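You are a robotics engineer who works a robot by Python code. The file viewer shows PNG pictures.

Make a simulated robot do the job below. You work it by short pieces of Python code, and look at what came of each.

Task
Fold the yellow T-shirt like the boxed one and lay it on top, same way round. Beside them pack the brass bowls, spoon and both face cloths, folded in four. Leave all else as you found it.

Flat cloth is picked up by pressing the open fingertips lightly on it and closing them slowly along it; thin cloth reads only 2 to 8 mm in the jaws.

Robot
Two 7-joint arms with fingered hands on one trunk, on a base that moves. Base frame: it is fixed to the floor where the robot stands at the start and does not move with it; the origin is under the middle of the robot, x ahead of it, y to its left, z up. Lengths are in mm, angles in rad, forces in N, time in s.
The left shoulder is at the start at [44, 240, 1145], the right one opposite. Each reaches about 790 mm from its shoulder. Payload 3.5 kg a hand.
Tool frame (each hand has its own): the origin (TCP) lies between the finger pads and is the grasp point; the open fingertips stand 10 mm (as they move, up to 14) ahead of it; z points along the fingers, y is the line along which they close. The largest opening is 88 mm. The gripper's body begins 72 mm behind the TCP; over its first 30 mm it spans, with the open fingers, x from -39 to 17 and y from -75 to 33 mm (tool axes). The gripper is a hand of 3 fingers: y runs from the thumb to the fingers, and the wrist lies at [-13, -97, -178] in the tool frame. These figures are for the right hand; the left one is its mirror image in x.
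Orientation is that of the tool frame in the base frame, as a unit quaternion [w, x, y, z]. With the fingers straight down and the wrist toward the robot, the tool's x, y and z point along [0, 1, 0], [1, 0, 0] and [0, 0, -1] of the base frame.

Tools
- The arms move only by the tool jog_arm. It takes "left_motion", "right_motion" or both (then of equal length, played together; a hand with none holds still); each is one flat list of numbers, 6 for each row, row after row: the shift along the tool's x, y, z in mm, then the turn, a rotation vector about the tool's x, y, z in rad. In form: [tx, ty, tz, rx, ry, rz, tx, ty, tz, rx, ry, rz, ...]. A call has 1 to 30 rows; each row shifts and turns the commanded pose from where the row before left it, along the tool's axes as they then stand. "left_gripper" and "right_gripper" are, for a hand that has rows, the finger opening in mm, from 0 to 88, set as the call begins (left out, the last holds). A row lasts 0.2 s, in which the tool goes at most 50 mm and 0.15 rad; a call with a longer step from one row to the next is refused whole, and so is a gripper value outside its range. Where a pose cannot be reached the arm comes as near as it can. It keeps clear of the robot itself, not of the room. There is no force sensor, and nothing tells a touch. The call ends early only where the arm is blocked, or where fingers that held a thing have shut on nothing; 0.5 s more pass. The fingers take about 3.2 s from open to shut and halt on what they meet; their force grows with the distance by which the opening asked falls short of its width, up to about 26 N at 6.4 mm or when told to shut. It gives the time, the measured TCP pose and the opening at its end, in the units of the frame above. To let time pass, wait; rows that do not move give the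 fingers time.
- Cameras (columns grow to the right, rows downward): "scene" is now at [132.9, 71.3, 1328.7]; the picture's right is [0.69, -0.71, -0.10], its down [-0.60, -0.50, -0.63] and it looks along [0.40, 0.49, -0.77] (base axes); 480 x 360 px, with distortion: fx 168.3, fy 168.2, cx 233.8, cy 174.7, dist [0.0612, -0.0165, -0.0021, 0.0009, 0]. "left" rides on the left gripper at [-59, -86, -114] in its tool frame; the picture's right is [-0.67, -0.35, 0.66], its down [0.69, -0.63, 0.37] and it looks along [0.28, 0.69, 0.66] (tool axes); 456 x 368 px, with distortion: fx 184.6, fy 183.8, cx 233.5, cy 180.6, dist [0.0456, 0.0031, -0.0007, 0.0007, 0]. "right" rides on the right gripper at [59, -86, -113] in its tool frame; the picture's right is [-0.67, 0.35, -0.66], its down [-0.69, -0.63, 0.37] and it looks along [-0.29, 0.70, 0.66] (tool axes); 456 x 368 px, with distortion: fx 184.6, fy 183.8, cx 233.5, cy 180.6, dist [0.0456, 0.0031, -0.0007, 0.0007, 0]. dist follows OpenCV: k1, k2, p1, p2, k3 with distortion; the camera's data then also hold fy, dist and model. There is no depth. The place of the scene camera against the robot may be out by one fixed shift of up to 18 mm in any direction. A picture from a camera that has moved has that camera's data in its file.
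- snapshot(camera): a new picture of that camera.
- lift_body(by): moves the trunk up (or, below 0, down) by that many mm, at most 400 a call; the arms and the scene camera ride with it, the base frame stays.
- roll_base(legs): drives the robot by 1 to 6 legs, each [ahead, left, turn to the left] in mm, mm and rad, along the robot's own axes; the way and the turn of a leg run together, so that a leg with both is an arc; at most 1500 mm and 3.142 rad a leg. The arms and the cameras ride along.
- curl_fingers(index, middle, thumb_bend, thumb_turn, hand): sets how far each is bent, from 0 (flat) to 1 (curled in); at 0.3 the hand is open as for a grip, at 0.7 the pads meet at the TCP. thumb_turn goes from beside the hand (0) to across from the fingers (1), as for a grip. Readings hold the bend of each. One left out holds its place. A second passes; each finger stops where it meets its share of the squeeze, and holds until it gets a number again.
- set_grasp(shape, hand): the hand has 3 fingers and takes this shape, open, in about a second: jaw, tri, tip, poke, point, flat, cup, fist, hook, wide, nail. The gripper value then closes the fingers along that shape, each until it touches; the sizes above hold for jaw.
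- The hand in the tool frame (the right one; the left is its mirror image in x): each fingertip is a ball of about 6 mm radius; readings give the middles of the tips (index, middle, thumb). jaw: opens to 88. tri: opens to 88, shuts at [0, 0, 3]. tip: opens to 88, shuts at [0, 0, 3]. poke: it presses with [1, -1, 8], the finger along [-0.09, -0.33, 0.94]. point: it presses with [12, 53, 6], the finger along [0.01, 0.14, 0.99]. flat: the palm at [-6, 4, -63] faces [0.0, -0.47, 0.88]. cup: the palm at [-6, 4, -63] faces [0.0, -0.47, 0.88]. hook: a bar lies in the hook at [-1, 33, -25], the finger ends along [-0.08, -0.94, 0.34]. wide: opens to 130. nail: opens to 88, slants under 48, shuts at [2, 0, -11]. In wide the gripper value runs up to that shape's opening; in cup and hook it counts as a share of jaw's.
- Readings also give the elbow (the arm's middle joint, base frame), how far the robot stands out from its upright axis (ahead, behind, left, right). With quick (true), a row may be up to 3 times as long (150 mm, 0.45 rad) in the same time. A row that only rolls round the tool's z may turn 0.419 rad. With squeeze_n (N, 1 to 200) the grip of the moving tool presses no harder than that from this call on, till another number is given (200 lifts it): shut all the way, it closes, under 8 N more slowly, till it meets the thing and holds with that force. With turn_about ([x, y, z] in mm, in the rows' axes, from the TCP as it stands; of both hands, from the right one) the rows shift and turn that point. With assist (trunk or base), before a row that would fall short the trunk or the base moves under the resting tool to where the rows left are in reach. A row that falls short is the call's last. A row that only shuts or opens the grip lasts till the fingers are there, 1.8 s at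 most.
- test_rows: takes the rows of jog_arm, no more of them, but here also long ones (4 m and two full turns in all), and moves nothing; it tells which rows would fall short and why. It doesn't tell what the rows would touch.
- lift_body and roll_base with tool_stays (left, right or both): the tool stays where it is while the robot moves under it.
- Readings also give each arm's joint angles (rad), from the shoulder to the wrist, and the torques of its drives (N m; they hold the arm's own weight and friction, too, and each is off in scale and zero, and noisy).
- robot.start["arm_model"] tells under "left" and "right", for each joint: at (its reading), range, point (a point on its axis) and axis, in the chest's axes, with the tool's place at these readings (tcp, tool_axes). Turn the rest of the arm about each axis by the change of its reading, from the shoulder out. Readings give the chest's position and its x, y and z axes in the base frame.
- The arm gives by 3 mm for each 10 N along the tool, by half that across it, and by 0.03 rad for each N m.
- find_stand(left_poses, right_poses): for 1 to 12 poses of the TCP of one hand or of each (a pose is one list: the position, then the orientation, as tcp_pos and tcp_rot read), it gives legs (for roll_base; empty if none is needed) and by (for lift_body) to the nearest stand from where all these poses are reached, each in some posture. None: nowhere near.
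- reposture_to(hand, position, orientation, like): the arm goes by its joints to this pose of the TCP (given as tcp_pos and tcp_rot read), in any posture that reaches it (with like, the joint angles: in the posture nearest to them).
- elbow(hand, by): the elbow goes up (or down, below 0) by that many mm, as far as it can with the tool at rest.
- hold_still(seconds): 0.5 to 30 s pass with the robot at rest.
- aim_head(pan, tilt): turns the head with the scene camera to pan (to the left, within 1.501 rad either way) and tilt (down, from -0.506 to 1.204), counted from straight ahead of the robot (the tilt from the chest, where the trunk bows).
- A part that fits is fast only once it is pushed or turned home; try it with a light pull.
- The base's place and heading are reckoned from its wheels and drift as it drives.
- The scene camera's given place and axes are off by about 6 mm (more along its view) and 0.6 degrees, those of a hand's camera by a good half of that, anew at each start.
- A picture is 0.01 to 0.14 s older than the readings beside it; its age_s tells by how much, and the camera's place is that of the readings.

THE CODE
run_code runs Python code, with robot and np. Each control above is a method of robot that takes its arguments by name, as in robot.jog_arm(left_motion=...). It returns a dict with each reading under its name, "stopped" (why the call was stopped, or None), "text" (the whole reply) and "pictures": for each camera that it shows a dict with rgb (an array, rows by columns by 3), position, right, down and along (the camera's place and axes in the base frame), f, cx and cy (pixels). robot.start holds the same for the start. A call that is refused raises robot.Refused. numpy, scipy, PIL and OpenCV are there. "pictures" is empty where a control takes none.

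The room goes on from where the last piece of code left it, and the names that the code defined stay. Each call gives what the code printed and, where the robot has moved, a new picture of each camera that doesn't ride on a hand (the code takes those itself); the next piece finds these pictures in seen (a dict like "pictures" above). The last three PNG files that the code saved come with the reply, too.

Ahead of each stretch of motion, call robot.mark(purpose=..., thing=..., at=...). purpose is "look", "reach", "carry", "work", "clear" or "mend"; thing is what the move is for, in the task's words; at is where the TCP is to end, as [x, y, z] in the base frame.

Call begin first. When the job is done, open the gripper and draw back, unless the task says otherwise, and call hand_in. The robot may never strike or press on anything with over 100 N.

Request:
begin()

```text
The code runs in /workdir/runs/start0.
clock: 0.0
left_tcp_pos: [358.0, 431.9, 943.2]
left_tcp_rot: [-0.001, 0.708, 0.707, 0.001]
left_grip_width: 87.6
left_shape: jaw
left_bend: [0.3, 0.3, 0.3, 0.97]
left_fingertips: [[-5.4, 48.9, 2.6], [9.1, 49.5, 3.1], [-0.2, -49.8, 1.4]]
left_joint angles: [-0.452, 1.271, 0.607, 2.288, 1.531, -1.335, 0.831]
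left_joint torques: [1.86, 8.62, 5.47, 1.33, -0.14, 0.26, 0.04]
left_elbow: [-12.0, 531.0, 1084.0]
right_tcp_pos: [459.1, 86.7, 952.8]
right_tcp_rot: [-0.001, 0.707, 0.707, -0.001]
right_grip_width: 87.6
right_shape: jaw
right_bend: [0.3, 0.3, 0.3, 0.97]
right_fingertips: [[5.1, 49.3, 1.5], [-9.3, 50.2, 3.0], [0.3, -50.7, 1.3]]
right_joint angles: [1.916, 0.393, -1.585, 1.761, -2.562, 1.667, -1.763]
right_joint torques: [11.65, 5.2, 4.48, -0.25, -0.36, -0.08, 0.01]
right_elbow: [370.0, -202.0, 1221.0]
trunk travel left (down, up): [-224.0, 231.0]
robot x, y, heading: [1.5, 4.0, -0.002]
stands out: [520.0, 230.0, 600.0, 300.0]
chest position: [15.4, 2.2, 1146.5]
chest axes: [[0.9896, -0.0003, -0.1438], [0.0, 1.0, -0.0019], [0.1438, 0.0019, 0.9896]]
head pan, tilt: [0.775, 0.787]
at 0 s; pictures: scene
```

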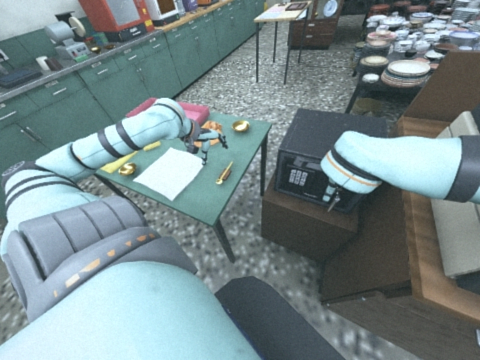

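```python
import numpy as np, cv2
from PIL import Image
print(robot.start.keys())
for k,v in robot.start.items():
    if k not in ('pictures','text'): print(k, v)
p=robot.start['pictures']['scene']
print({k:v for k,v in p.items() if k!='rgb'})
def save(p,name,s=3,crop=None):
    im=p['rgb'] if isinstance(p,dict) else p
    if crop: im=im[crop[1]:crop[3],crop[0]:crop[2]]
    im=cv2.resize(im,None,fx=s,fy=s,interpolation=cv2.INTER_CUBIC)
    Image.fromarray(im).save(name)
save(p,'a.png',6,(80,70,300,260))
r=robot.snapshot(camera='left'); print(r.keys()); save(r['pictures']['left'],'l.png',2)
r=robot.snapshot(camera='right'); save(r['pictures']['right'],'r.png',2)
print([m for m in dir(robot) if not m.startswith('_')])
```

```text
dict_keys(['stopped', 'text', 'clock', 'left_tcp_pos', 'left_tcp_rot', 'left_grip_width', 'left_shape', 'left_bend', 'left_fingertips', 'left_joint angles', 'left_joint torques', 'left_elbow', 'right_tcp_pos', 'right_tcp_rot', 'right_grip_width', 'right_shape', 'right_bend', 'right_fingertips', 'right_joint angles', 'right_joint torques', 'right_elbow', 'trunk travel left (down, up)', 'robot x, y, heading', 'stands out', 'chest position', 'chest axes', 'head pan, tilt', 'pictures', 'arm_model'])
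stopped None
clock 0.0
left_tcp_pos [358.0, 431.9, 943.2]
left_tcp_rot [-0.001, 0.708, 0.707, 0.001]
left_grip_width 87.6
left_shape jaw
left_bend [0.3, 0.3, 0.3, 0.97]
left_fingertips [[-5.4, 48.9, 2.6], [9.1, 49.5, 3.1], [-0.2, -49.8, 1.4]]
left_joint angles [-0.452, 1.271, 0.607, 2.288, 1.531, -1.335, 0.831]
left_joint torques [1.86, 8.62, 5.47, 1.33, -0.14, 0.26, 0.04]
left_elbow [-12.0, 531.0, 1084.0]
right_tcp_pos [459.1, 86.7, 952.8]
right_tcp_rot [-0.001, 0.707, 0.707, -0.001]
right_grip_width 87.6
right_shape jaw
right_bend [0.3, 0.3, 0.3, 0.97]
right_fingertips [[5.1, 49.3, 1.5], [-9.3, 50.2, 3.0], [0.3, -50.7, 1.3]]
right_joint angles [1.916, 0.393, -1.585, 1.761, -2.562, 1.667, -1.763]
right_joint torques [11.65, 5.2, 4.48, -0.25, -0.36, -0.08, 0.01]
right_elbow [370.0, -202.0, 1221.0]
trunk travel left (down, up) [-224.0, 231.0]
robot x, y, heading [1.5, 4.0, -0.002]
stands out [520.0, 230.0, 600.0, 300.0]
chest position [15.4, 2.2, 1146.5]
chest axes [[0.9896, -0.0003, -0.1438], [0.0, 1.0, -0.0019], [0.1438, 0.0019, 0.9896]]
head pan, tilt [0.775, 0.787]
arm_model {'left': {'at': [-0.45169, 1.2713, 0.60772, 2.28813, 1.53118, -1.33518, 0.83008], 'range': [[-1.15192, 2.96706], [-0.40143, 2.56563], [-2.56563, 2.56563], [0.03491, 2.51327], [-2.86234, 2.86234], [-2.86234, 2.86234], [-3.00197, 3.00197]], 'point': [[37.2, 170.8, 1.2], [28.4, 237.6, 3.3], [6.2, 322.4, -18.4], [-18.4, 528.7, -64.3], [74.1, 518.0, -41.0], [243.8, 440.3, 13.2], [282.9, 440.4, -25.4]], 'axis': [[0.0009, -0.9548, -0.2973], [0.9006, 0.13, -0.4147], [0.246, -0.9391, 0.2398], [0.2201, -0.1868, -0.9574], [-0.873, 0.4001, -0.2787], [-0.8057, -0.5826, -0.1073], [-0.7123, -0.0027, 0.7018]], 'slides': [False, False, False, False, False, False, False], 'tcp': [365.6, 428.2, -148.6], 'tool_axes':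 [[0.0015, 1.0, 0.0053], [0.9892, -0.0023, 0.1465], [0.1465, 0.005, -0.9892]]}, 'right': {'at': [1.9162, 0.3927, -1.58493, 1.76121, -2.56145, 1.66749, -1.76331], 'range': [[-1.15192, 2.96706], [-0.40143, 2.56563], [-2.56563, 2.56563], [0.03491, 2.51327], [-2.86234, 2.86234], [-2.86234, 2.86234], [-3.00197, 3.00197]], 'point': [[37.3, -175.2, 0.6], [55.9, -234.8, 26.0], [140.5, -233.8, 57.7], [340.5, -203.9, 123.9], [359.6, -112.6, 101.6], [342.8, 69.7, 36.2], [381.9, 69.9, -2.5]], 'axis': [[-0.0004, -0.9559, 0.2937], [0.3408, -0.2763, -0.8986], [0.9361, 0.0108, 0.3517], [-0.3395, 0.2898, 0.8949], [-0.0866, 0.9377, -0.3365], [-0.242, 0.1681, -0.9556], [0.7112, 0.0029, -0.703]], 'slides': [False, False, False, False, False, False, False], 'tcp': [464.4, 83.0, -125.7], 'tool_axes': [[-0.0012, 1.0, 0.0029], [0.9895, 0.0008, 0.1449], [0.1449, 0.0031, -0.9895]]}}
{'position': array([ 132.9,   71.3, 1328.7]), 'right': array([ 0.6924, -0.7147, -0.0992]), 'down': array([-0.6021, -0.4965, -0.6252]), 'along': array([ 0.3976,  0.4927, -0.7741]), 'f': 168.3, 'cx': 233.8, 'cy': 174.7, 'fy': 168.2, 'dist': array([ 0.0612, -0.0165, -0.0021,  0.0009,  0.    ]), 'model': 'radial', 'age_s': 0.028}
dict_keys(['stopped', 'text', 'taken', 'pictures'])
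['Refused', 'start']
at 0 s; pictures: a.png, l.png, r.png
```

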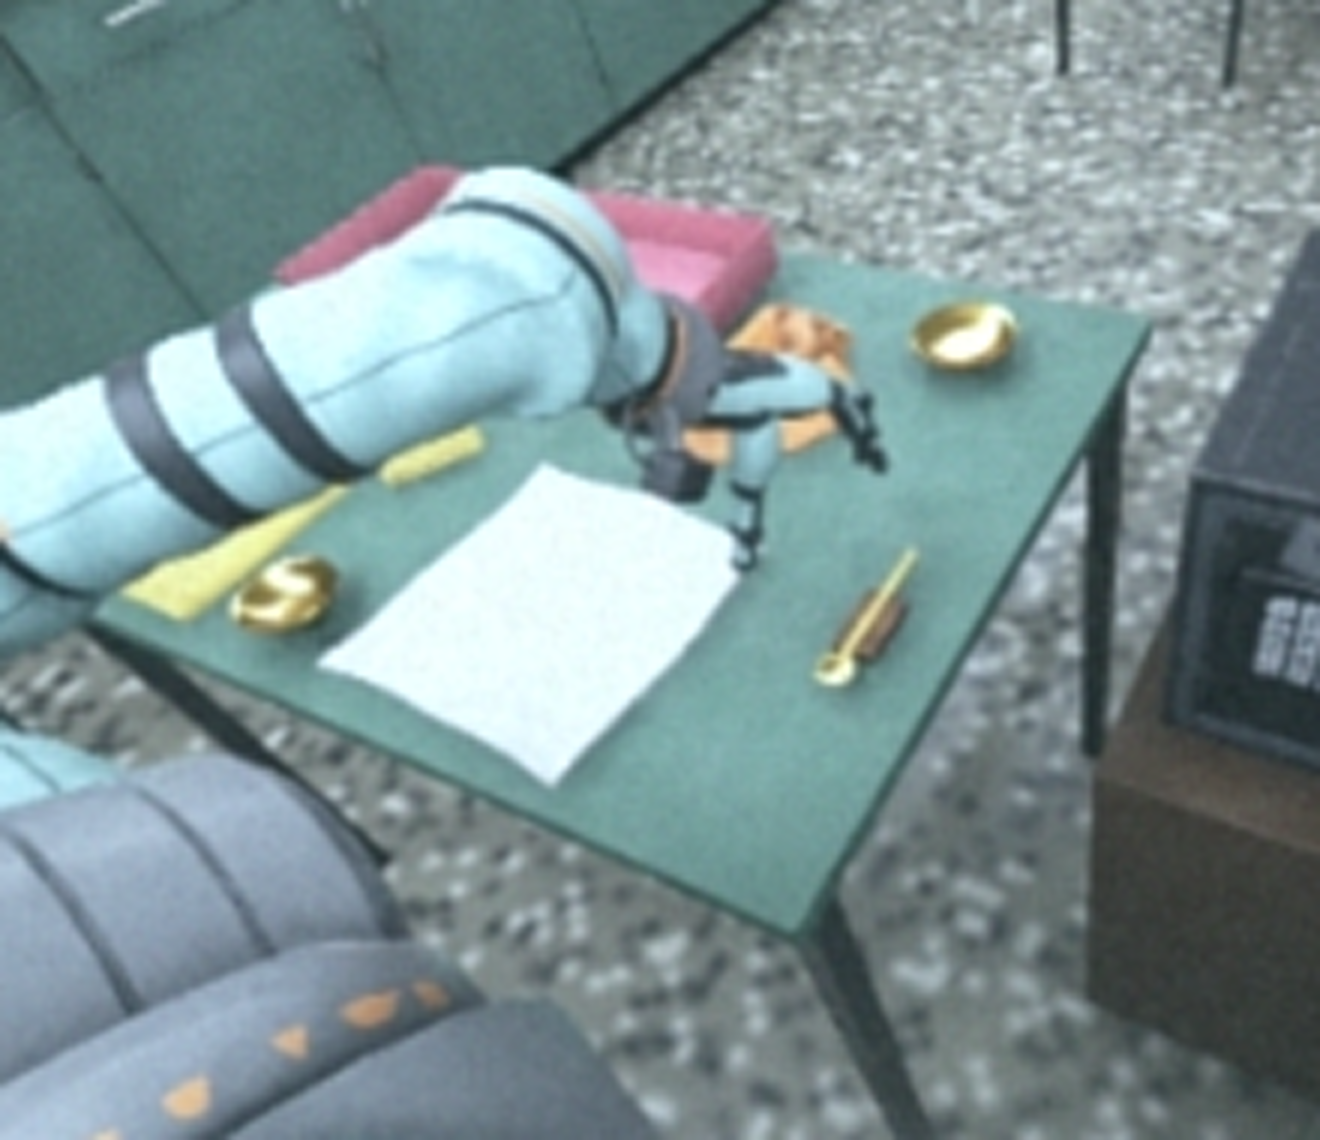

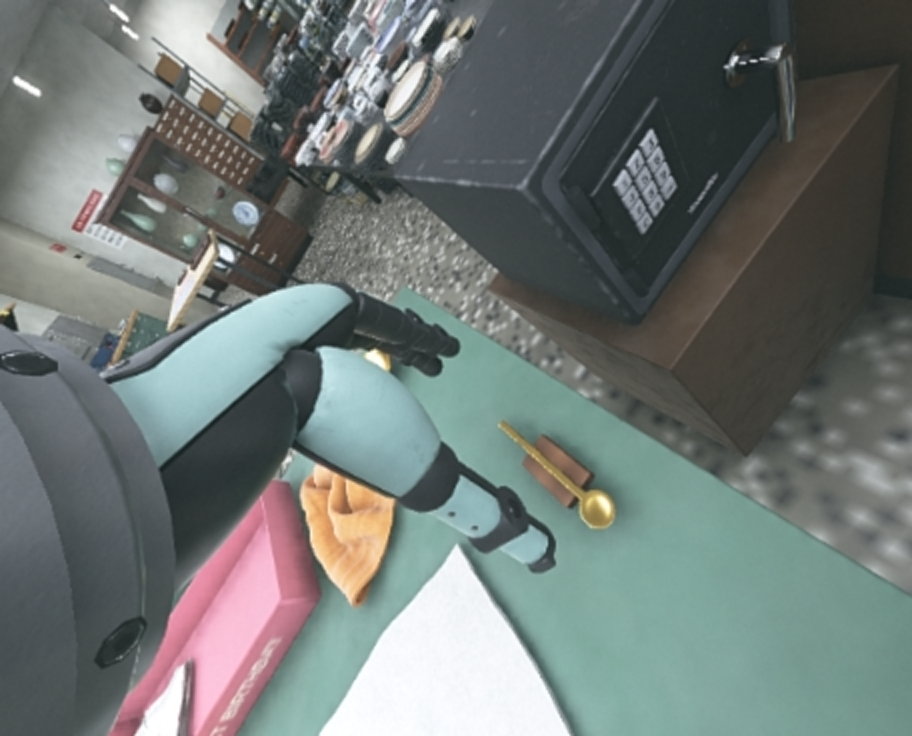

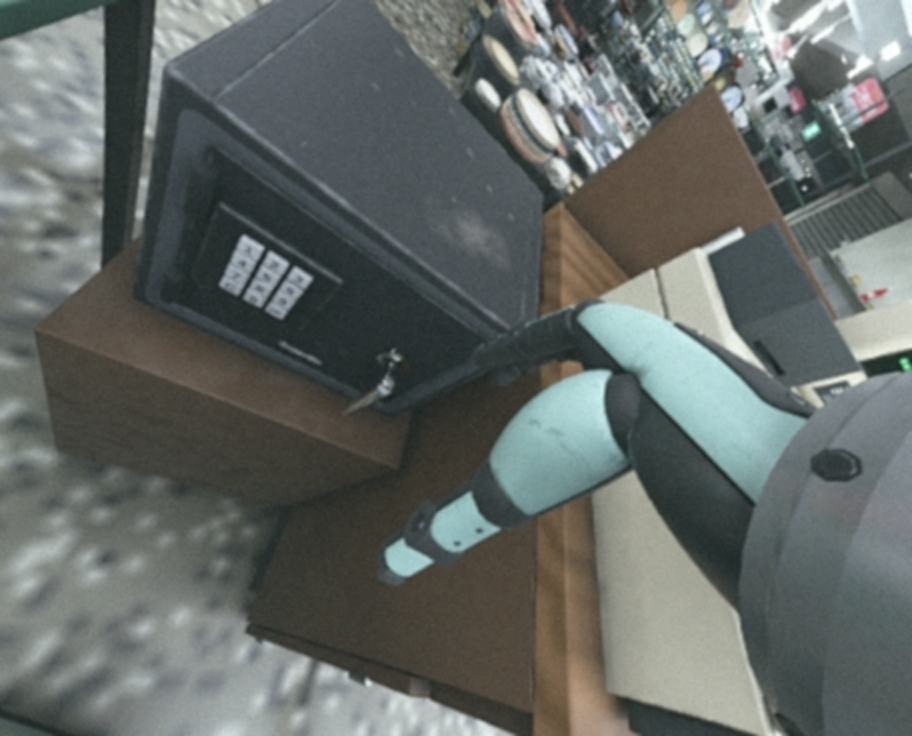

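```python
from scipy.spatial.transform import Rotation as Rot
def K(p): return np.array([[p['f'],0,p['cx']],[0,p.get('fy',p['f']),p['cy']],[0,0,1.]])
def Rc(p): return np.array([p['right'],p['down'],p['along']],float).T
def ray(p,u,v):
    x=cv2.undistortPointsIter(np.array([[[u,v]]],float),K(p),np.array(p['dist'],float),None,None,(3,50,1e-9))[0,0]
    d=Rc(p)@np.array([x[0],x[1],1.]); return np.array(p['position'],float),d/np.linalg.norm(d)
def onz(p,u,v,z):
    o,d=ray(p,u,v); return o+d*(z-o[2])/d[2]
def proj(p,X):
    X=np.atleast_2d(np.array(X,float)); Xc=(X-p['position'])@Rc(p)
    uv,_=cv2.projectPoints(Xc,np.zeros(3),np.zeros(3),K(p),np.array(p['dist'],float))
    uv=uv[:,0]; 
    rr=np.hypot(Xc[:,0],Xc[:,1])/np.maximum(Xc[:,2],1e-6)
    uv[(Xc[:,2]<=0)|(rr>1.9)]=-1e4
    return uv
def tri(*obs):
    A=np.zeros((3,3));b=np.zeros(3);rs=[]
    for p,u,v in obs:
        o,d=ray(p,u,v);M=np.eye(3)-np.outer(d,d);A+=M;b+=M@o;rs.append((o,M))
    X=np.linalg.solve(A,b);return X.round(1),[round(float(np.linalg.norm(M@(X-o))),1) for o,M in rs]
def snap(c): return robot.snapshot(camera=c)['pictures'][c]
S0=robot.start['pictures']['scene']; L0=snap('left')
def sc(u,v,x0=80,y0=70,s=6): return (x0+(u+.5)/s-.5,y0+(v+.5)/s-.5)
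def h(u,v): return ((u+.5)/2-.5,(v+.5)/2-.5)
print('far right corner',tri((S0,*sc(1152,318)),(L0,*h(403,288))))
print('spoon bowl',tri((S0,*sc(836,668)),(L0,*h(597,508))))
print('spoon tip',tri((S0,*sc(914,550)),(L0,*h(500,424))))
print('white corner',tri((S0,*sc(745,545)),(L0,*h(458,544))))
print('orange corner',tri((S0,*sc(685,455)),(L0,*h(357,604))))
for z in (700,720,750):
  print(z,[onz(S0,*sc(*q),z).round() for q in [(1152,318),(800,935),(88,620)]])
```

```text
far right corner (array([841.5, 540.8, 749.6]), [3.1, 3.1])
spoon bowl (array([369.3, 471.4, 741.6]), [2.4, 2.4])
spoon tip (array([484.8, 503.4, 754. ]), [3.4, 3.4])
white corner (array([370.4, 541.7, 833.8]), [8.0, 8.0])
orange corner (array([329. , 506.3, 954.9]), [0.5, 0.5])
700 [array([898., 577., 700.]), array([220., 357., 700.]), array([  -8., 1050.,  700.])]
720 [array([874., 561., 720.]), array([217., 348., 720.]), array([  -3., 1019.,  720.])]
750 [array([837., 537., 750.]), array([213., 335., 750.]), array([  3., 972., 750.])]
at 0 s; pictures: none, as the robot has not moved
```

```python
def ortho(p,z,x0,x1,y0,y1,res=1.0,grid=100,T=None):
    # picture: up = +x, left = +y ; T optional (origin, heading) frame
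    xs=np.arange(x1,x0,-res); ys=np.arange(y1,y0,-res)
    Y,X=np.meshgrid(ys,xs)
    P=np.stack([X.ravel(),Y.ravel(),np.full(X.size,float(z))],1)
    if T is not None: P=T(P)
    Xc=(P-p['position'])@Rc(p)
    zc=np.maximum(Xc[:,2],1e-6); a=Xc[:,0]/zc;b=Xc[:,1]/zc;r2=a*a+b*b
    k1,k2,p1,p2,k3=p['dist']; g=1+k1*r2+k2*r2*r2
    u=p['f']*(a*g+2*p1*a*b+p2*(r2+2*a*a))+p['cx']; v=p.get('fy',p['f'])*(b*g+p1*(r2+2*b*b)+2*p2*a*b)+p['cy']
    bad=(Xc[:,2]<=0)|(r2>3.6); u[bad]=-100;v[bad]=-100
    im=cv2.remap(p['rgb'],u.reshape(X.shape).astype(np.float32),v.reshape(X.shape).astype(np.float32),cv2.INTER_CUBIC)
    im=np.ascontiguousarray(im)
    if grid:
        ov=im.copy()
        for x in np.arange(np.ceil(x0/grid)*grid,x1,grid):
            r=int(round((x1-x)/res)); cv2.line(ov,(0,r),(im.shape[1],r),(255,255,255),1)
        for y in np.arange(np.ceil(y0/grid)*grid,y1,grid):
            c=int(round((y1-y)/res)); cv2.line(ov,(c,0),(c,im.shape[0]),(255,255,255),1)
        im=cv2.addWeighted(im,.72,ov,.28,0)
        for x in np.arange(np.ceil(x0/grid)*grid,x1,grid):
            r=int(round((x1-x)/res)); cv2.putText(im,'%d'%x,(2,r-2),0,.45,(255,0,0),1)
        for y in np.arange(np.ceil(y0/grid)*grid,y1,grid):
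            c=int(round((y1-y)/res)); cv2.putText(im,'%d'%y,(c+2,12),0,.45,(255,0,0),1)
    return im
Image.fromarray(ortho(S0,740,-200,1100,100,1500,1.4)).save('a.png')
Image.fromarray(ortho(L0,740,-200,1100,100,1500,1.4)).save('b.png')
save(S0,'c.png',3)
```

```text
at 0 s; pictures: a.png, b.png, c.png
```

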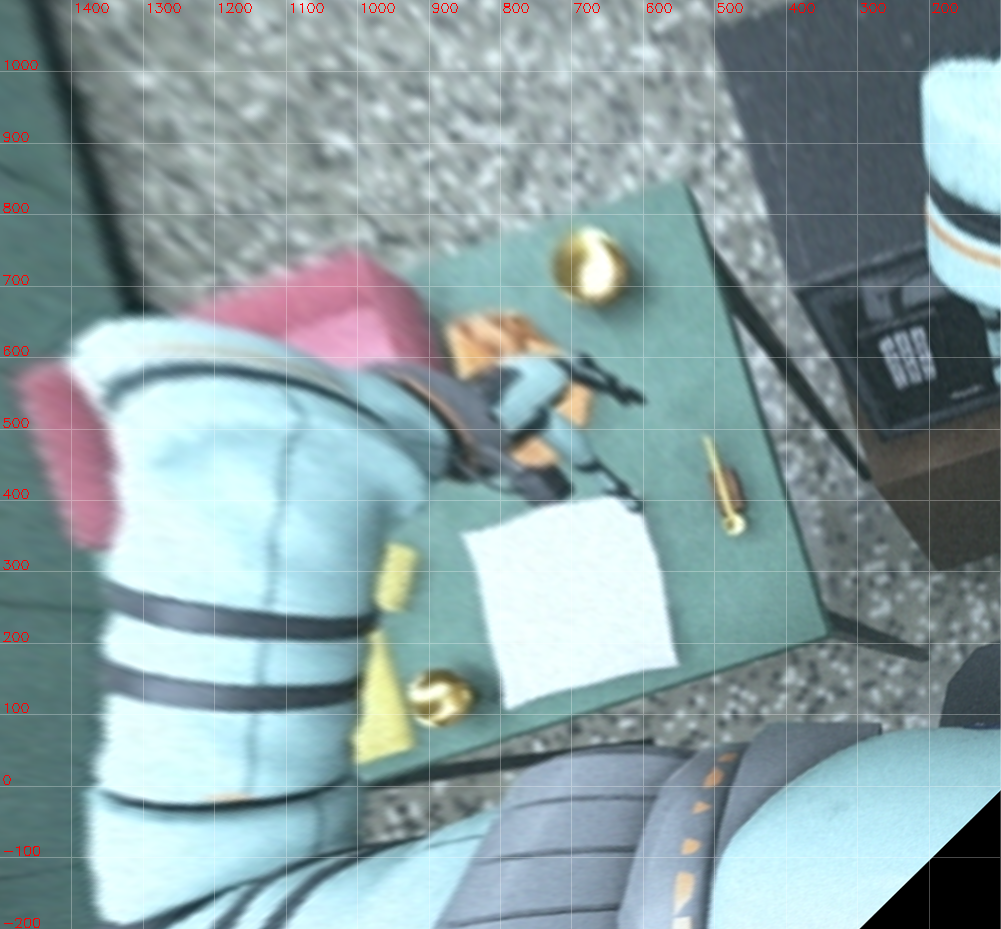

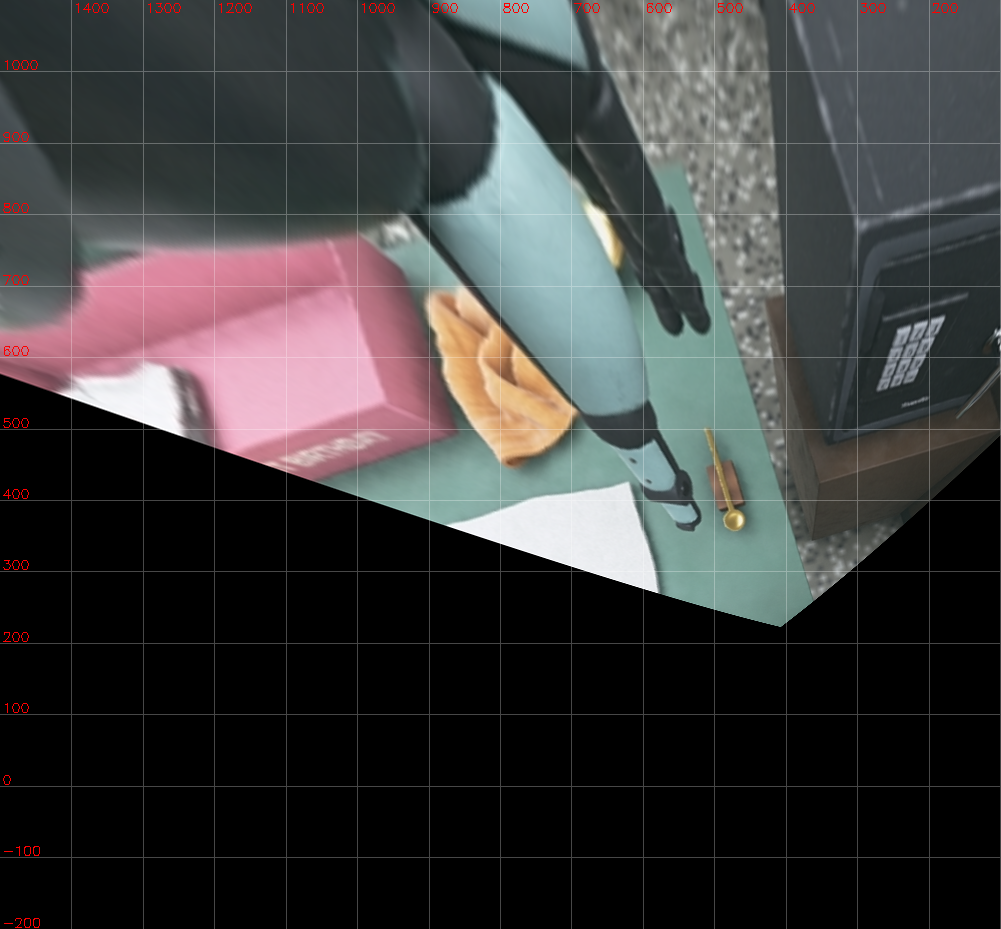

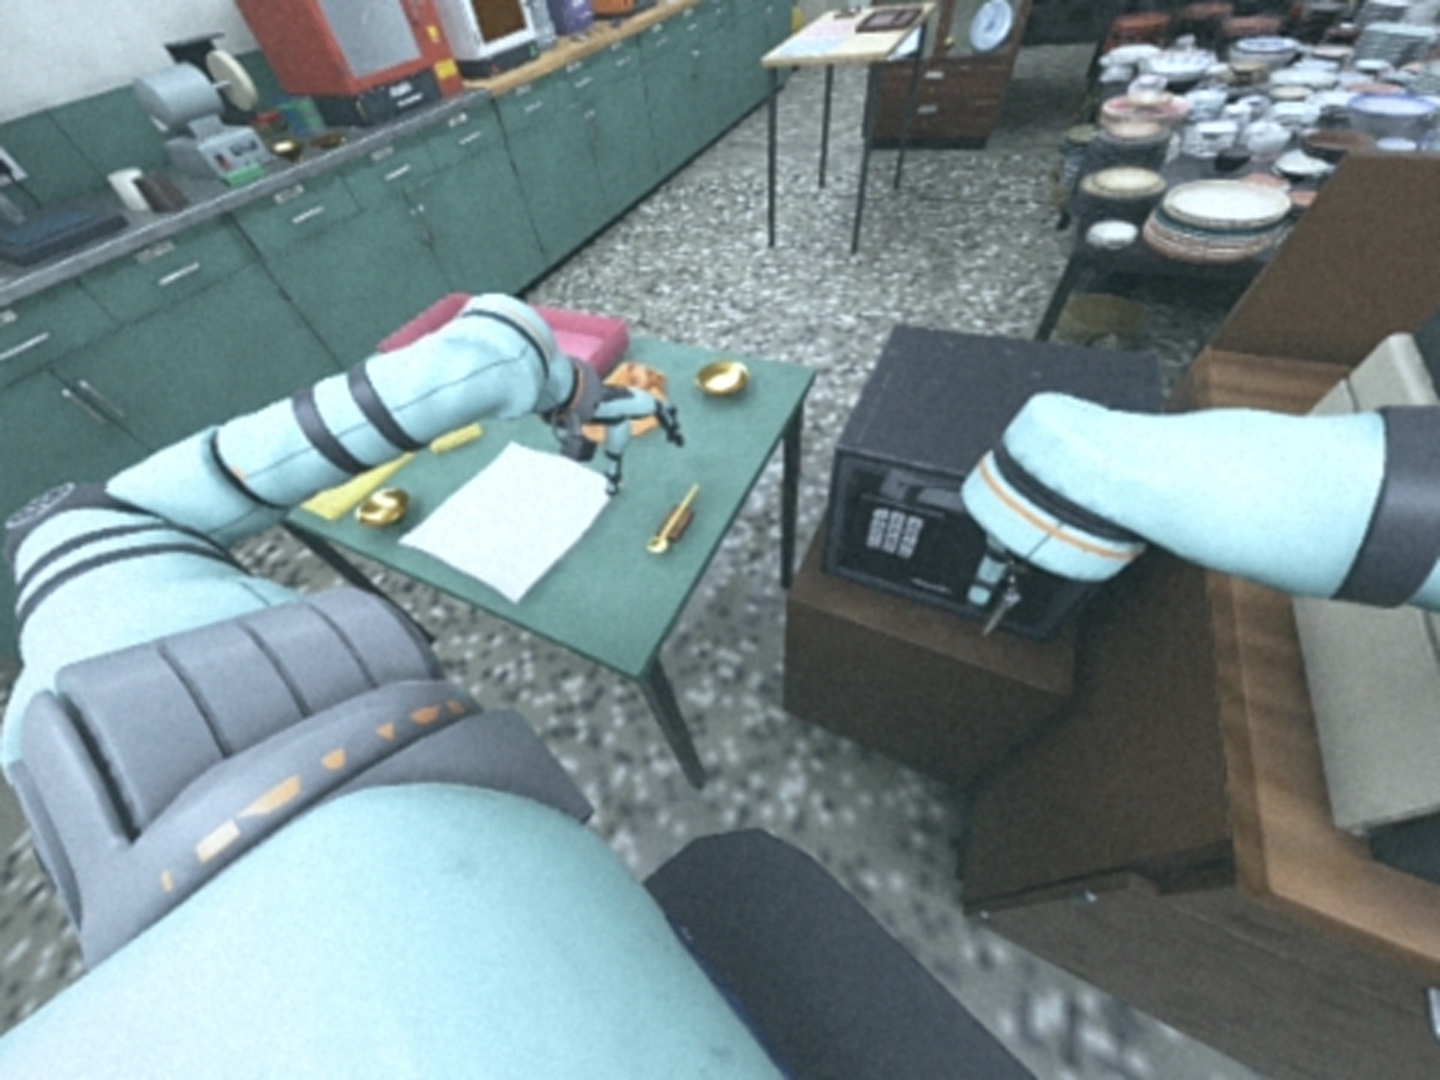

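```python
print('left leg foot',onz(S0,435/3,640/3,0),'right leg foot',onz(S0,700/3,785/3,0), 'far leg', onz(S0,787/3,588/3,0))
for z in (150,250,350): print(z,[onz(S0,u/3,v/3,z).round() for u,v in [(645,880),(700,835),(760,828),(1030,1078)]])
robot.mark(purpose='look',thing='the way to the table',at=[358,432,943])
r=robot.aim_head(pan=1.45,tilt=0.75)
print(r['text']); S1=r['pictures']['scene'] if r['pictures'] else snap('scene')
save(S1,'a.png',3)
```

```text
left leg foot [ -18.76180613 1226.53981485    0.        ] right leg foot [239.61532666 364.25587      0.        ] far leg [802.75188327 543.4077014    0.        ]
150 [array([ 40., 296., 150.]), array([164., 270., 150.]), array([255., 191., 150.]), array([ 287., -300.,  150.])]
250 [array([ 48., 277., 250.]), array([161., 253., 250.]), array([245., 181., 250.]), array([ 274., -268.,  250.])]
350 [array([ 56., 258., 350.]), array([159., 236., 350.]), array([234., 171., 350.]), array([ 261., -237.,  350.])]
clock: 1.4
left_tcp_pos: [358.0, 431.7, 943.4]
left_tcp_rot: [0.0, 0.708, 0.707, 0.0]
left_grip_width: 87.6
left_shape: jaw
left_bend: [0.3, 0.3, 0.3, 0.97]
left_fingertips: [[-5.4, 48.9, 2.6], [9.1, 49.5, 3.1], [-0.2, -49.8, 1.4]]
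left_joint angles: [-0.452, 1.272, 0.607, 2.288, 1.534, -1.335, 0.831]
left_joint torques: [1.88, 8.58, 5.33, 1.32, -0.13, 0.25, 0.05]
left_elbow: [-12.0, 531.0, 1085.0]
right_tcp_pos: [459.0, 86.7, 952.7]
right_tcp_rot: [0.0, 0.707, 0.707, -0.001]
right_grip_width: 87.6
right_shape: jaw
right_bend: [0.3, 0.3, 0.3, 0.97]
right_fingertips: [[5.1, 49.3, 1.5], [-9.3, 50.2, 3.0], [0.3, -50.7, 1.3]]
right_joint angles: [1.916, 0.393, -1.585, 1.761, -2.56, 1.667, -1.765]
right_joint torques: [11.69, 5.27, 4.49, -0.12, -0.35, -0.1, 0.03]
right_elbow: [370.0, -201.0, 1221.0]
trunk travel left (down, up): [-224.0, 231.0]
robot x, y, heading: [1.5, 4.0, -0.002]
stands out: [520.0, 230.0, 600.0, 300.0]
chest position: [15.4, 2.2, 1146.5]
chest axes: [[0.9896, -0.0003, -0.1438], [0.0, 1.0, -0.0019], [0.1438, 0.0019, 0.9896]]
head pan, tilt: [1.452, 0.749]
at 1 s; pictures: scene, a.png
```

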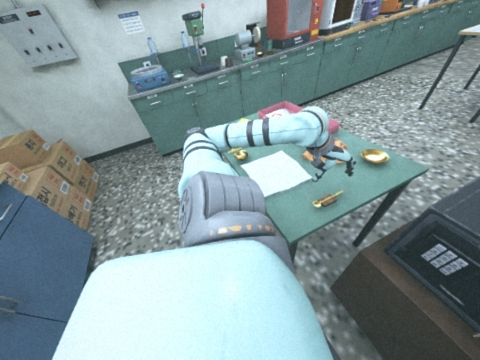

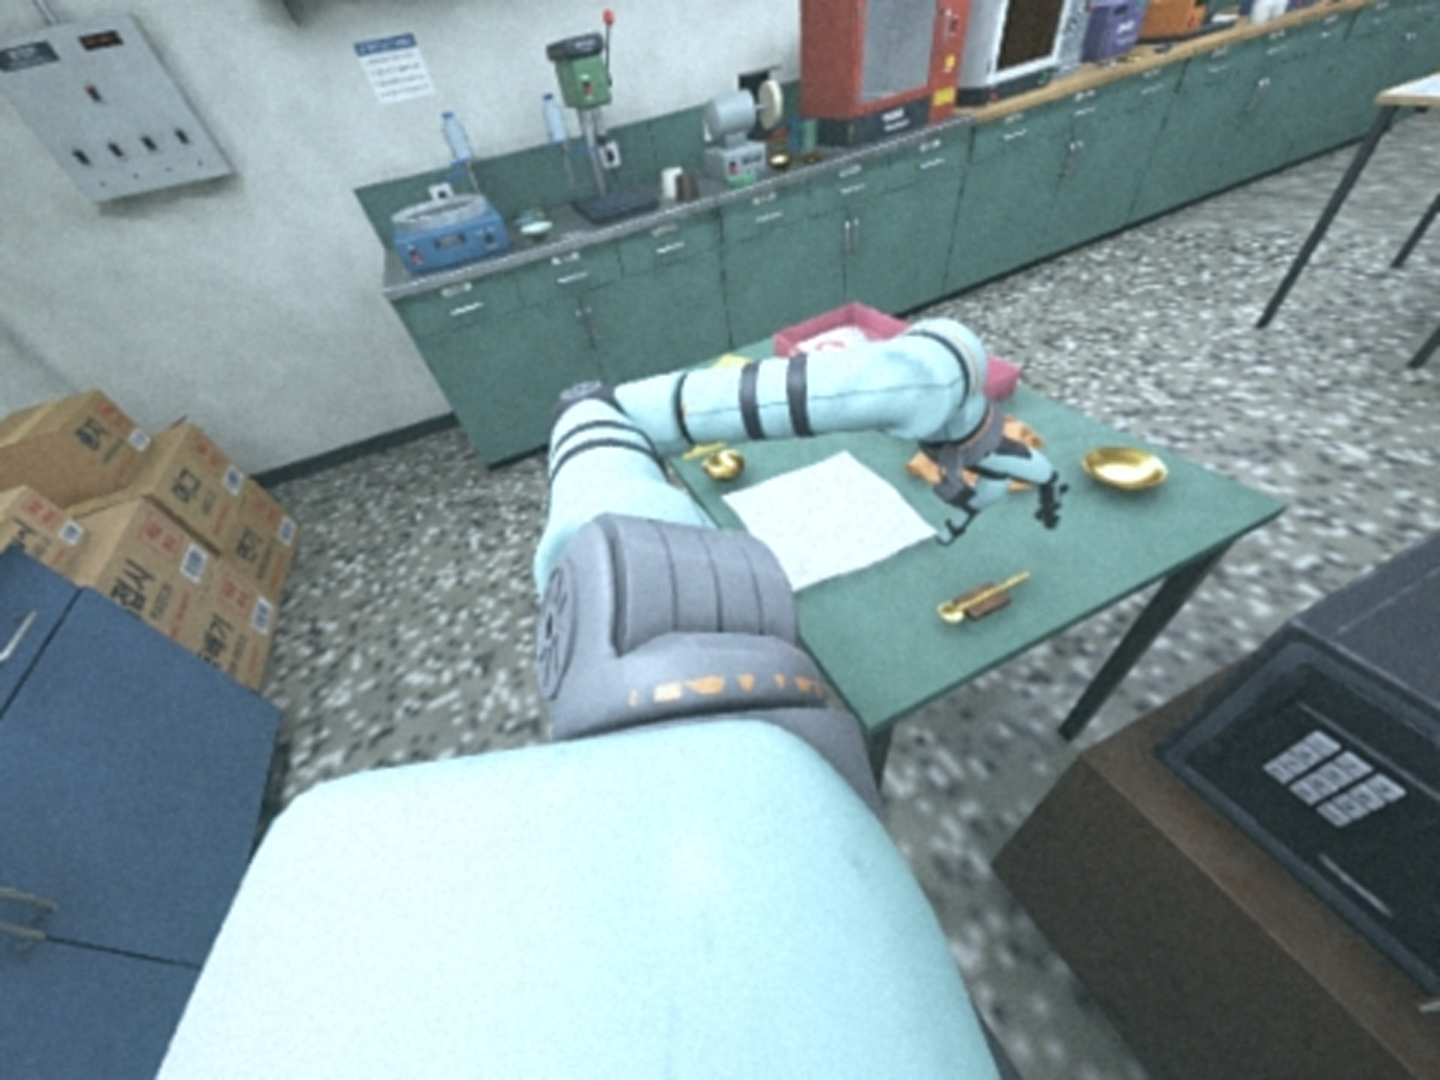

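```python
th=0.315; C=np.array([213,340,0.]); ex=np.array([np.cos(th),np.sin(th),0]); ey=np.array([-np.sin(th),np.cos(th),0]); ez=np.array([0,0,1.])
RT=np.array([ex,ey,ez]).T
def toT(P): return (np.array(P,float)-C)@RT
def toW(P): return np.array(P,float)@RT.T+C
for n,u,v in [('blue',280,712),('blue2',255,850),('box',262,690),('box2',298,528),('green',490,468),('green2',940,298),('safe stand',993,860)]:
    print(n,onz(S1,u/3,v/3,0).round(),toT(onz(S1,u/3,v/3,0)).round())
print('left leg',toT(onz(S0,435/3,640/3,0)).round(),'right leg',toT(onz(S0,700/3,785/3,0)).round())
print('robot',toT([0,0,0]))
Image.fromarray(ortho(S1,0,-1500,1200,-700,2300,3,grid=250,T=toW)).save('a.png')
Image.fromarray(ortho(S1,740,-200,900,-200,1500,1.5,T=toW)).save('b.png')
```

```text
blue [-1332.  1034.     0.] [-1254.  1139.     0.]
blue2 [-1200.   641.     0.] [-1250.   724.     0.]
box [-1437.  1130.     0.] [-1324.  1262.     0.]
box2 [-1708.  1969.     0.] [-1322.  2144.     0.]
green [-895. 2170.    0.] [-486. 2083.    0.]
green2 [1656. 3028.    0.] [2204. 2109.    0.]
safe stand [531. 345.   0.] [304. -94.   0.]
left leg [ 54. 915.   0.] right leg [33. 15.  0.]
robot [-307.85722893 -257.27986046    0.        ]
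at 1 s; pictures: a.png, b.png
```

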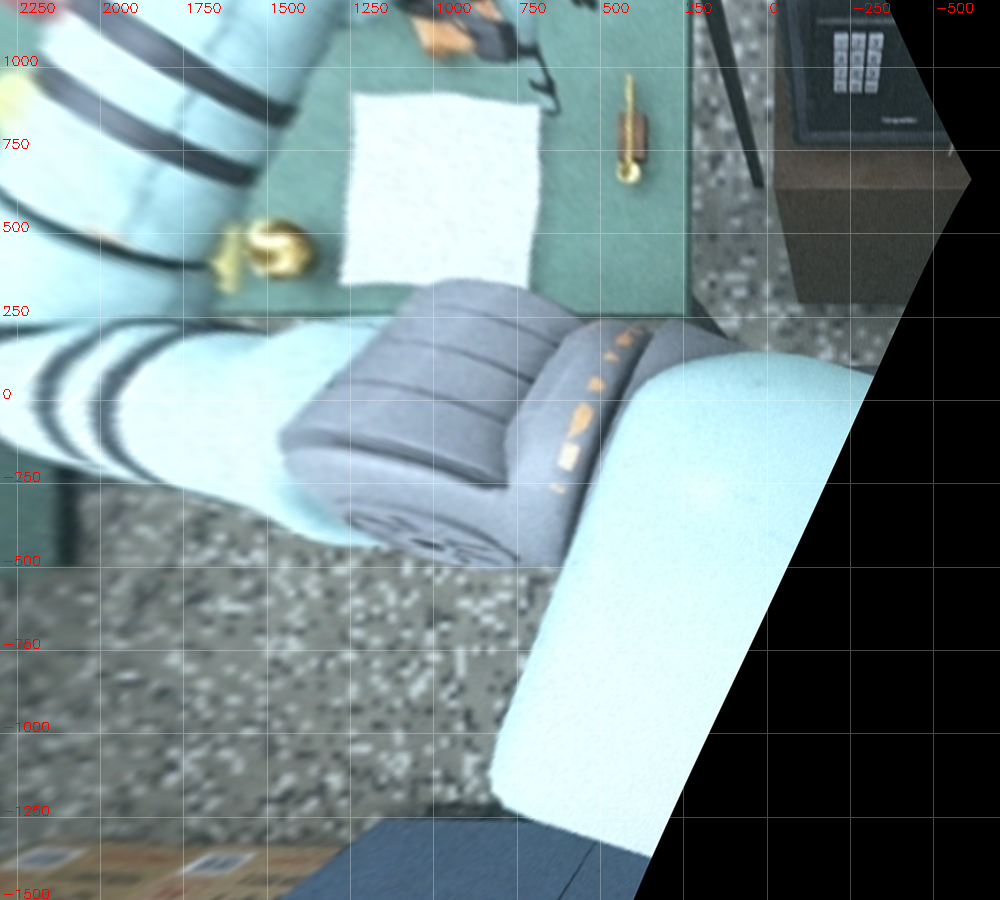

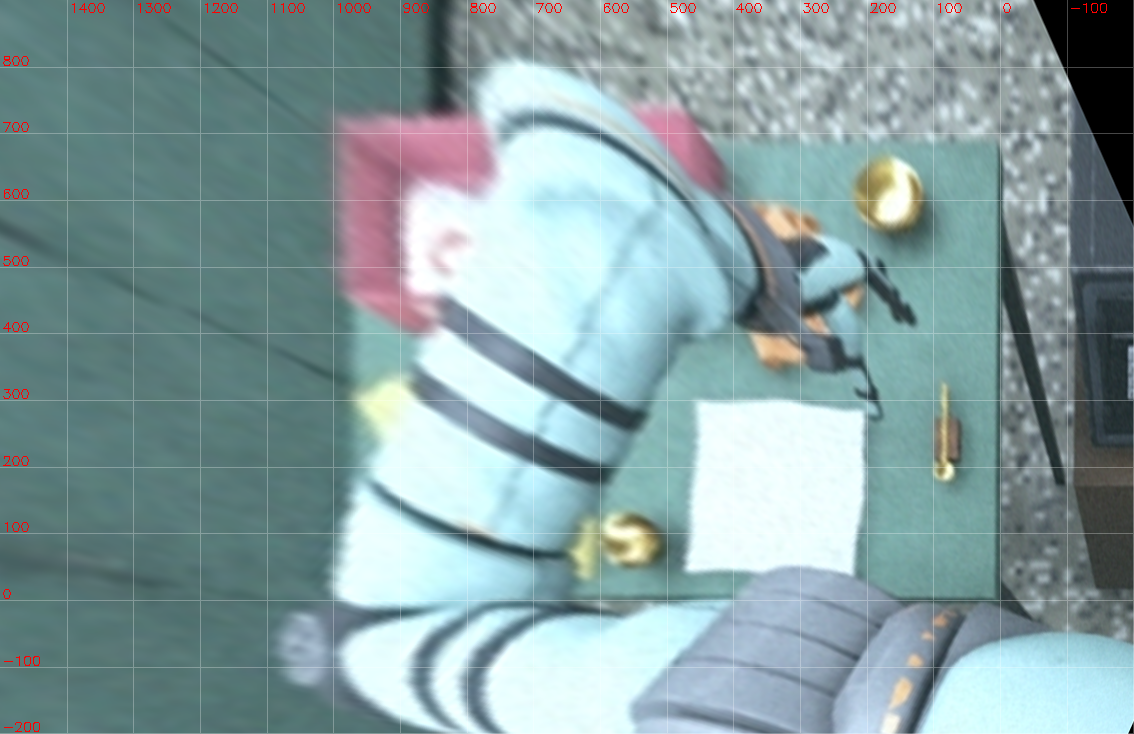

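```python
def quat(R): 
    q=Rot.from_matrix(R).as_quat(); return [float(q[3]),float(q[0]),float(q[1]),float(q[2])]
def mat(q): return Rot.from_quat([q[1],q[2],q[3],q[0]]).as_matrix()
RD=np.array([[0,1,0],[1,0,0],[0,0,-1.]]).T
def Rz(a): return Rot.from_rotvec([0,0,a]).as_matrix()
for x in (400,500,600,700,750,800,850,900,1000):
    r=robot.find_stand(left_poses=[[x,240,760]+quat(RD)])
    print(x,{k:v for k,v in r.items() if k not in('pictures','text')})
print(r['text'])
```

```text
400 {'stopped': None, 'legs': [], 'by': 0.0}
500 {'stopped': None, 'legs': [], 'by': 0.0}
600 {'stopped': None, 'legs': [], 'by': -100.0}
700 {'stopped': None, 'legs': [], 'by': -200.0}
750 {'stopped': None, 'legs': [[75.0, 0.0, 0.0]], 'by': -200.0}
800 {'stopped': None, 'legs': [[150.0, 0.0, 0.0]], 'by': -100.0}
850 {'stopped': None, 'legs': [[150.0, 0.0, 0.0]], 'by': -200.0}
900 {'stopped': None, 'legs': [[150.0, 0.0, 0.0], [0.0, 0.0, -0.262]], 'by': -200.0}
1000 {'stopped': None, 'legs': [[225.0, 75.0, 0.0], [0.0, 0.0, -0.524]], 'by': -200.0}
legs: [[225.0, 75.0, 0.0], [0.0, 0.0, -0.524]]
by: -200.0
at 1 s; pictures: scene
```

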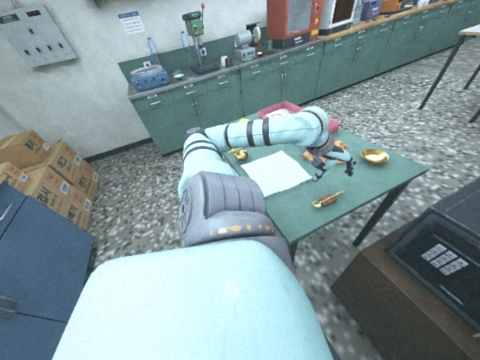

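```python
LAST={}
def upd(r):
    for k,v in r.items():
        if k not in ('pictures','text'): LAST[k]=v
    return r
def show(r=None):
    r=LAST
    for hnd in ('left','right'):
        p=np.array(r[hnd+'_tcp_pos']); print(hnd,'T',toT(p).round(1),'grip',r[hnd+'_grip_width'],'q',r[hnd+'_joint angles'],'elbow',toT(r[hnd+'_elbow']).round())
    b=r['robot x, y, heading']; print('base T',toT([b[0],b[1],0]).round(1)[:2],round(b[2]-th,3),'clock',r['clock'],'stopped',r['stopped'],'trunk',r['trunk travel left (down, up)'],'chest',toT(r['chest position']).round())
def legto(cur,x,y,a=0):
    # cur: (x,y,heading) base frame ; target in table coords; straight leg w/o turning if a equal
    P=toW([x,y,0]); d=P[:2]-np.array(cur[:2]); h0=cur[2]; dh=th+a-h0
    c,s=np.cos(h0),np.sin(h0); loc=np.array([c*d[0]+s*d[1],-s*d[0]+c*d[1]])
    if abs(dh)>1e-4:
        A=np.array([[np.sin(dh),-(1-np.cos(dh))],[1-np.cos(dh),np.sin(dh)]])/dh; loc=np.linalg.solve(A,loc)
    return [float(loc[0]),float(loc[1]),float(dh)],(P[0],P[1],th+a)
cur=(1.5,4.0,-0.002)
l1,cur=legto(cur,-370,-150); l2,cur=legto(cur,-350,600)
print(l1,l2)
robot.mark(purpose='reach',thing='yellow T-shirt',at=list(map(float,toW([0,1030,943]))))
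upd(robot.aim_head(pan=0.0,tilt=0.8))
r=upd(robot.roll_base(legs=[l1,l2])); show()
S2=snap('scene'); save(S2,'a.png',3)
Image.fromarray(ortho(S2,740,-100,800,-100,1100,1.0,T=toW)).save('b.png')
```

```text
[-80.73932272114122, 92.79741973051682, 0.317] [19.999999999999943, 750.0, 0.0]
left T [  -4.1 1039.7  942.8] grip 87.6 q [-0.452, 1.276, 0.609, 2.292, 1.532, -1.337, 0.838] elbow [-375. 1130. 1085.]
right T [104.  696.9 952.8] grip 87.6 q [1.916, 0.396, -1.585, 1.766, -2.56, 1.667, -1.763] elbow [  21.  404. 1221.]
base T [-356.6  599.7] 0.022 clock 8.4 stopped None trunk [-224.0, 231.0] chest [-338.  605. 1146.]
at 8 s; pictures: scene, a.png, b.png
```

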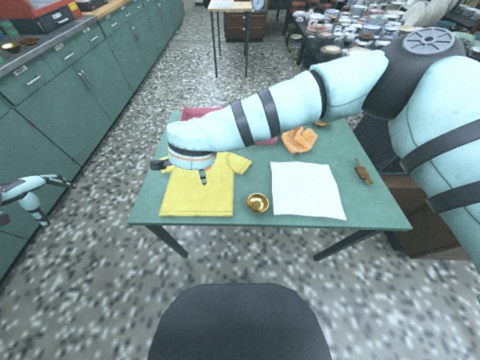

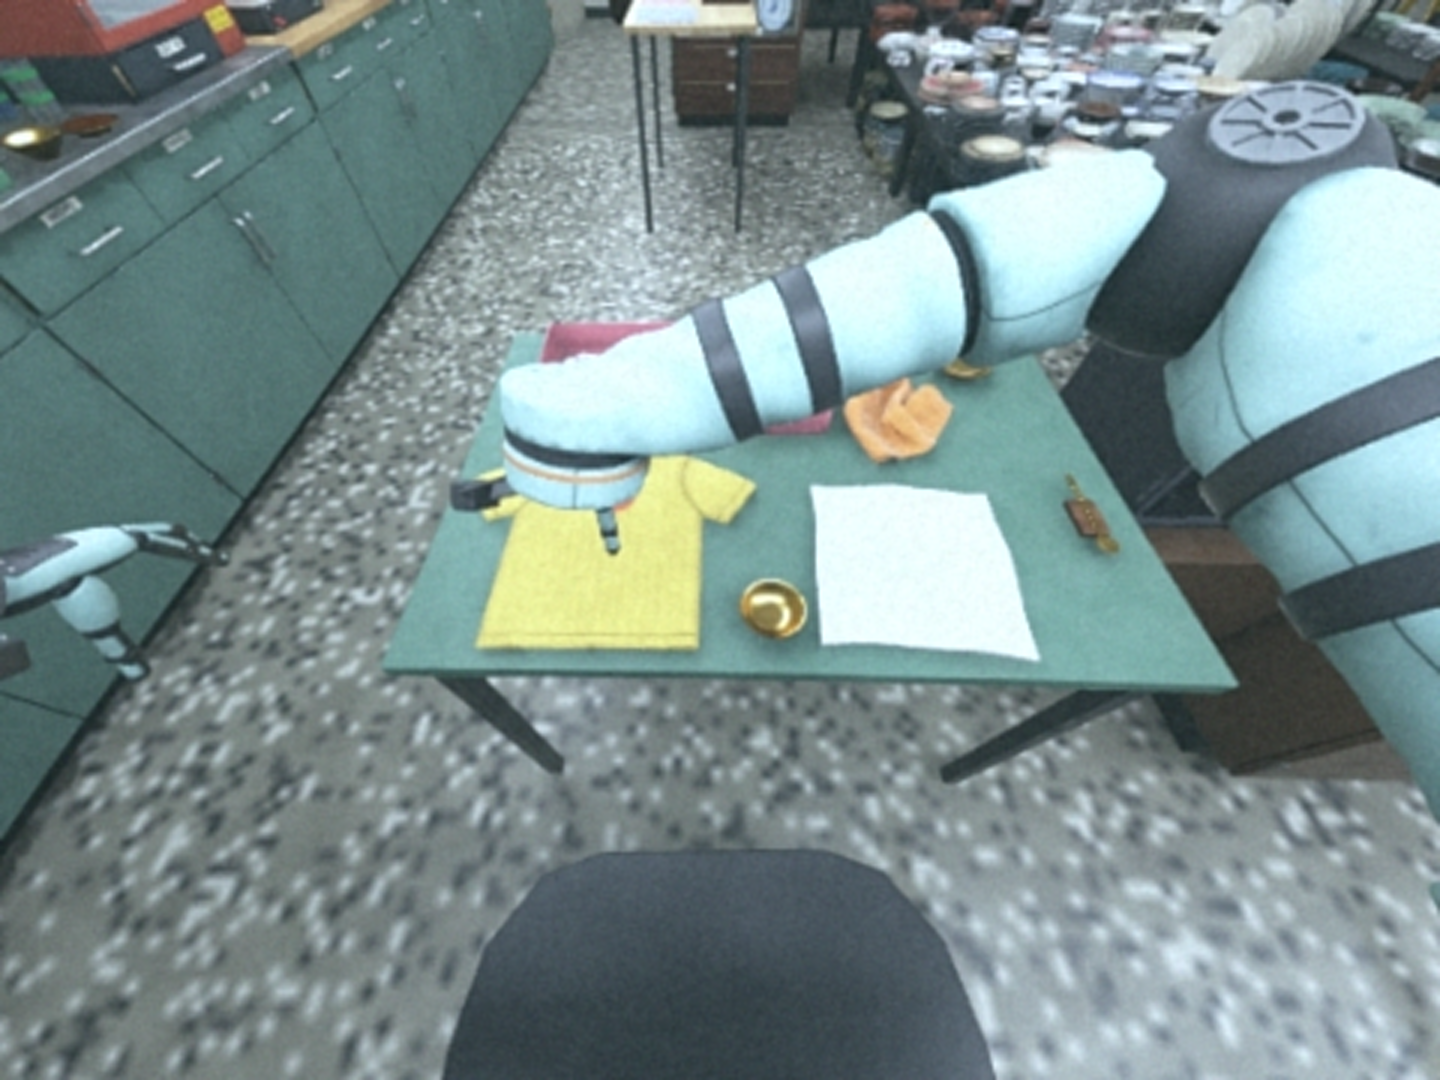

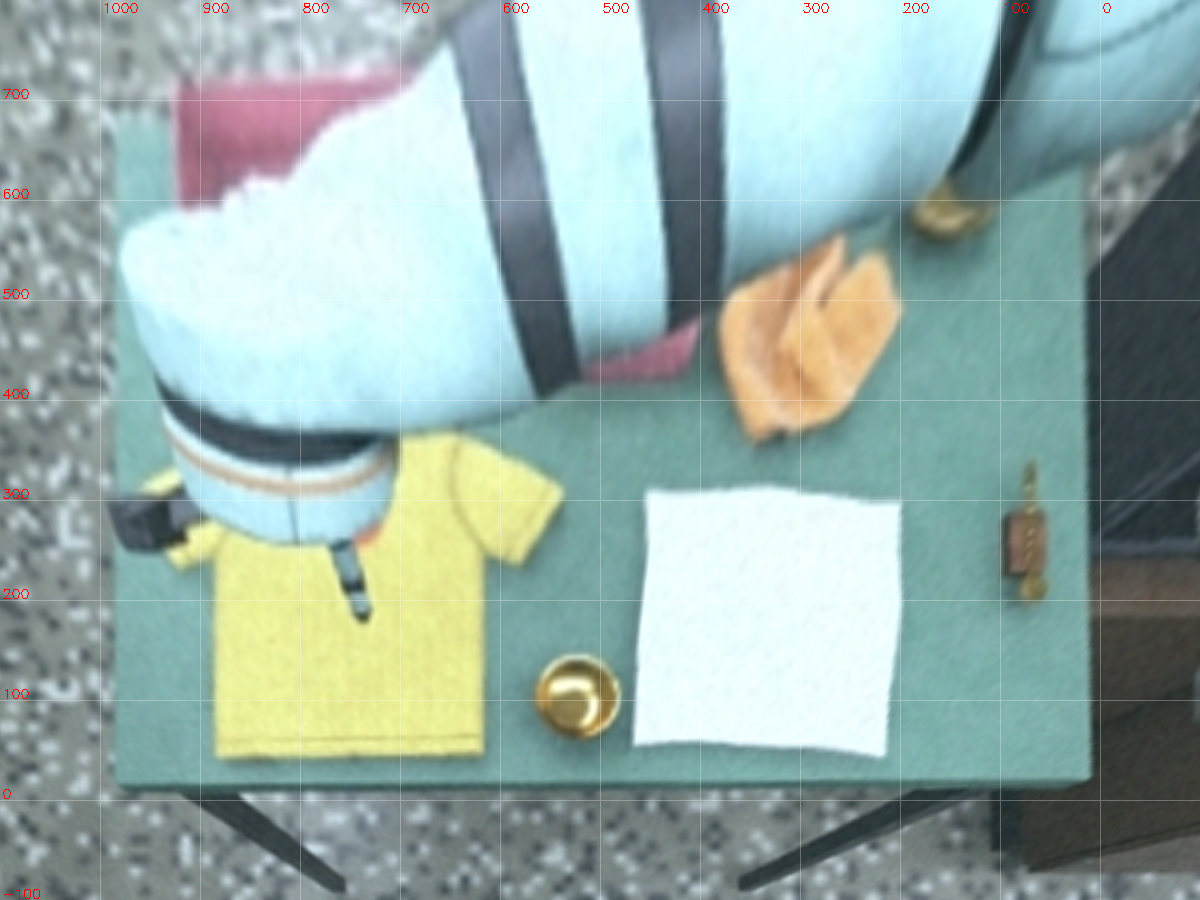

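```python
R2=snap('right'); L2=snap('left'); save(R2,'a.png',3); save(L2,'b.png',2)
Image.fromarray(ortho(R2,740,-100,800,-100,1100,1.0,T=toW)).save('c.png')
```

```text
at 8 s; pictures: a.png, b.png, c.png
```

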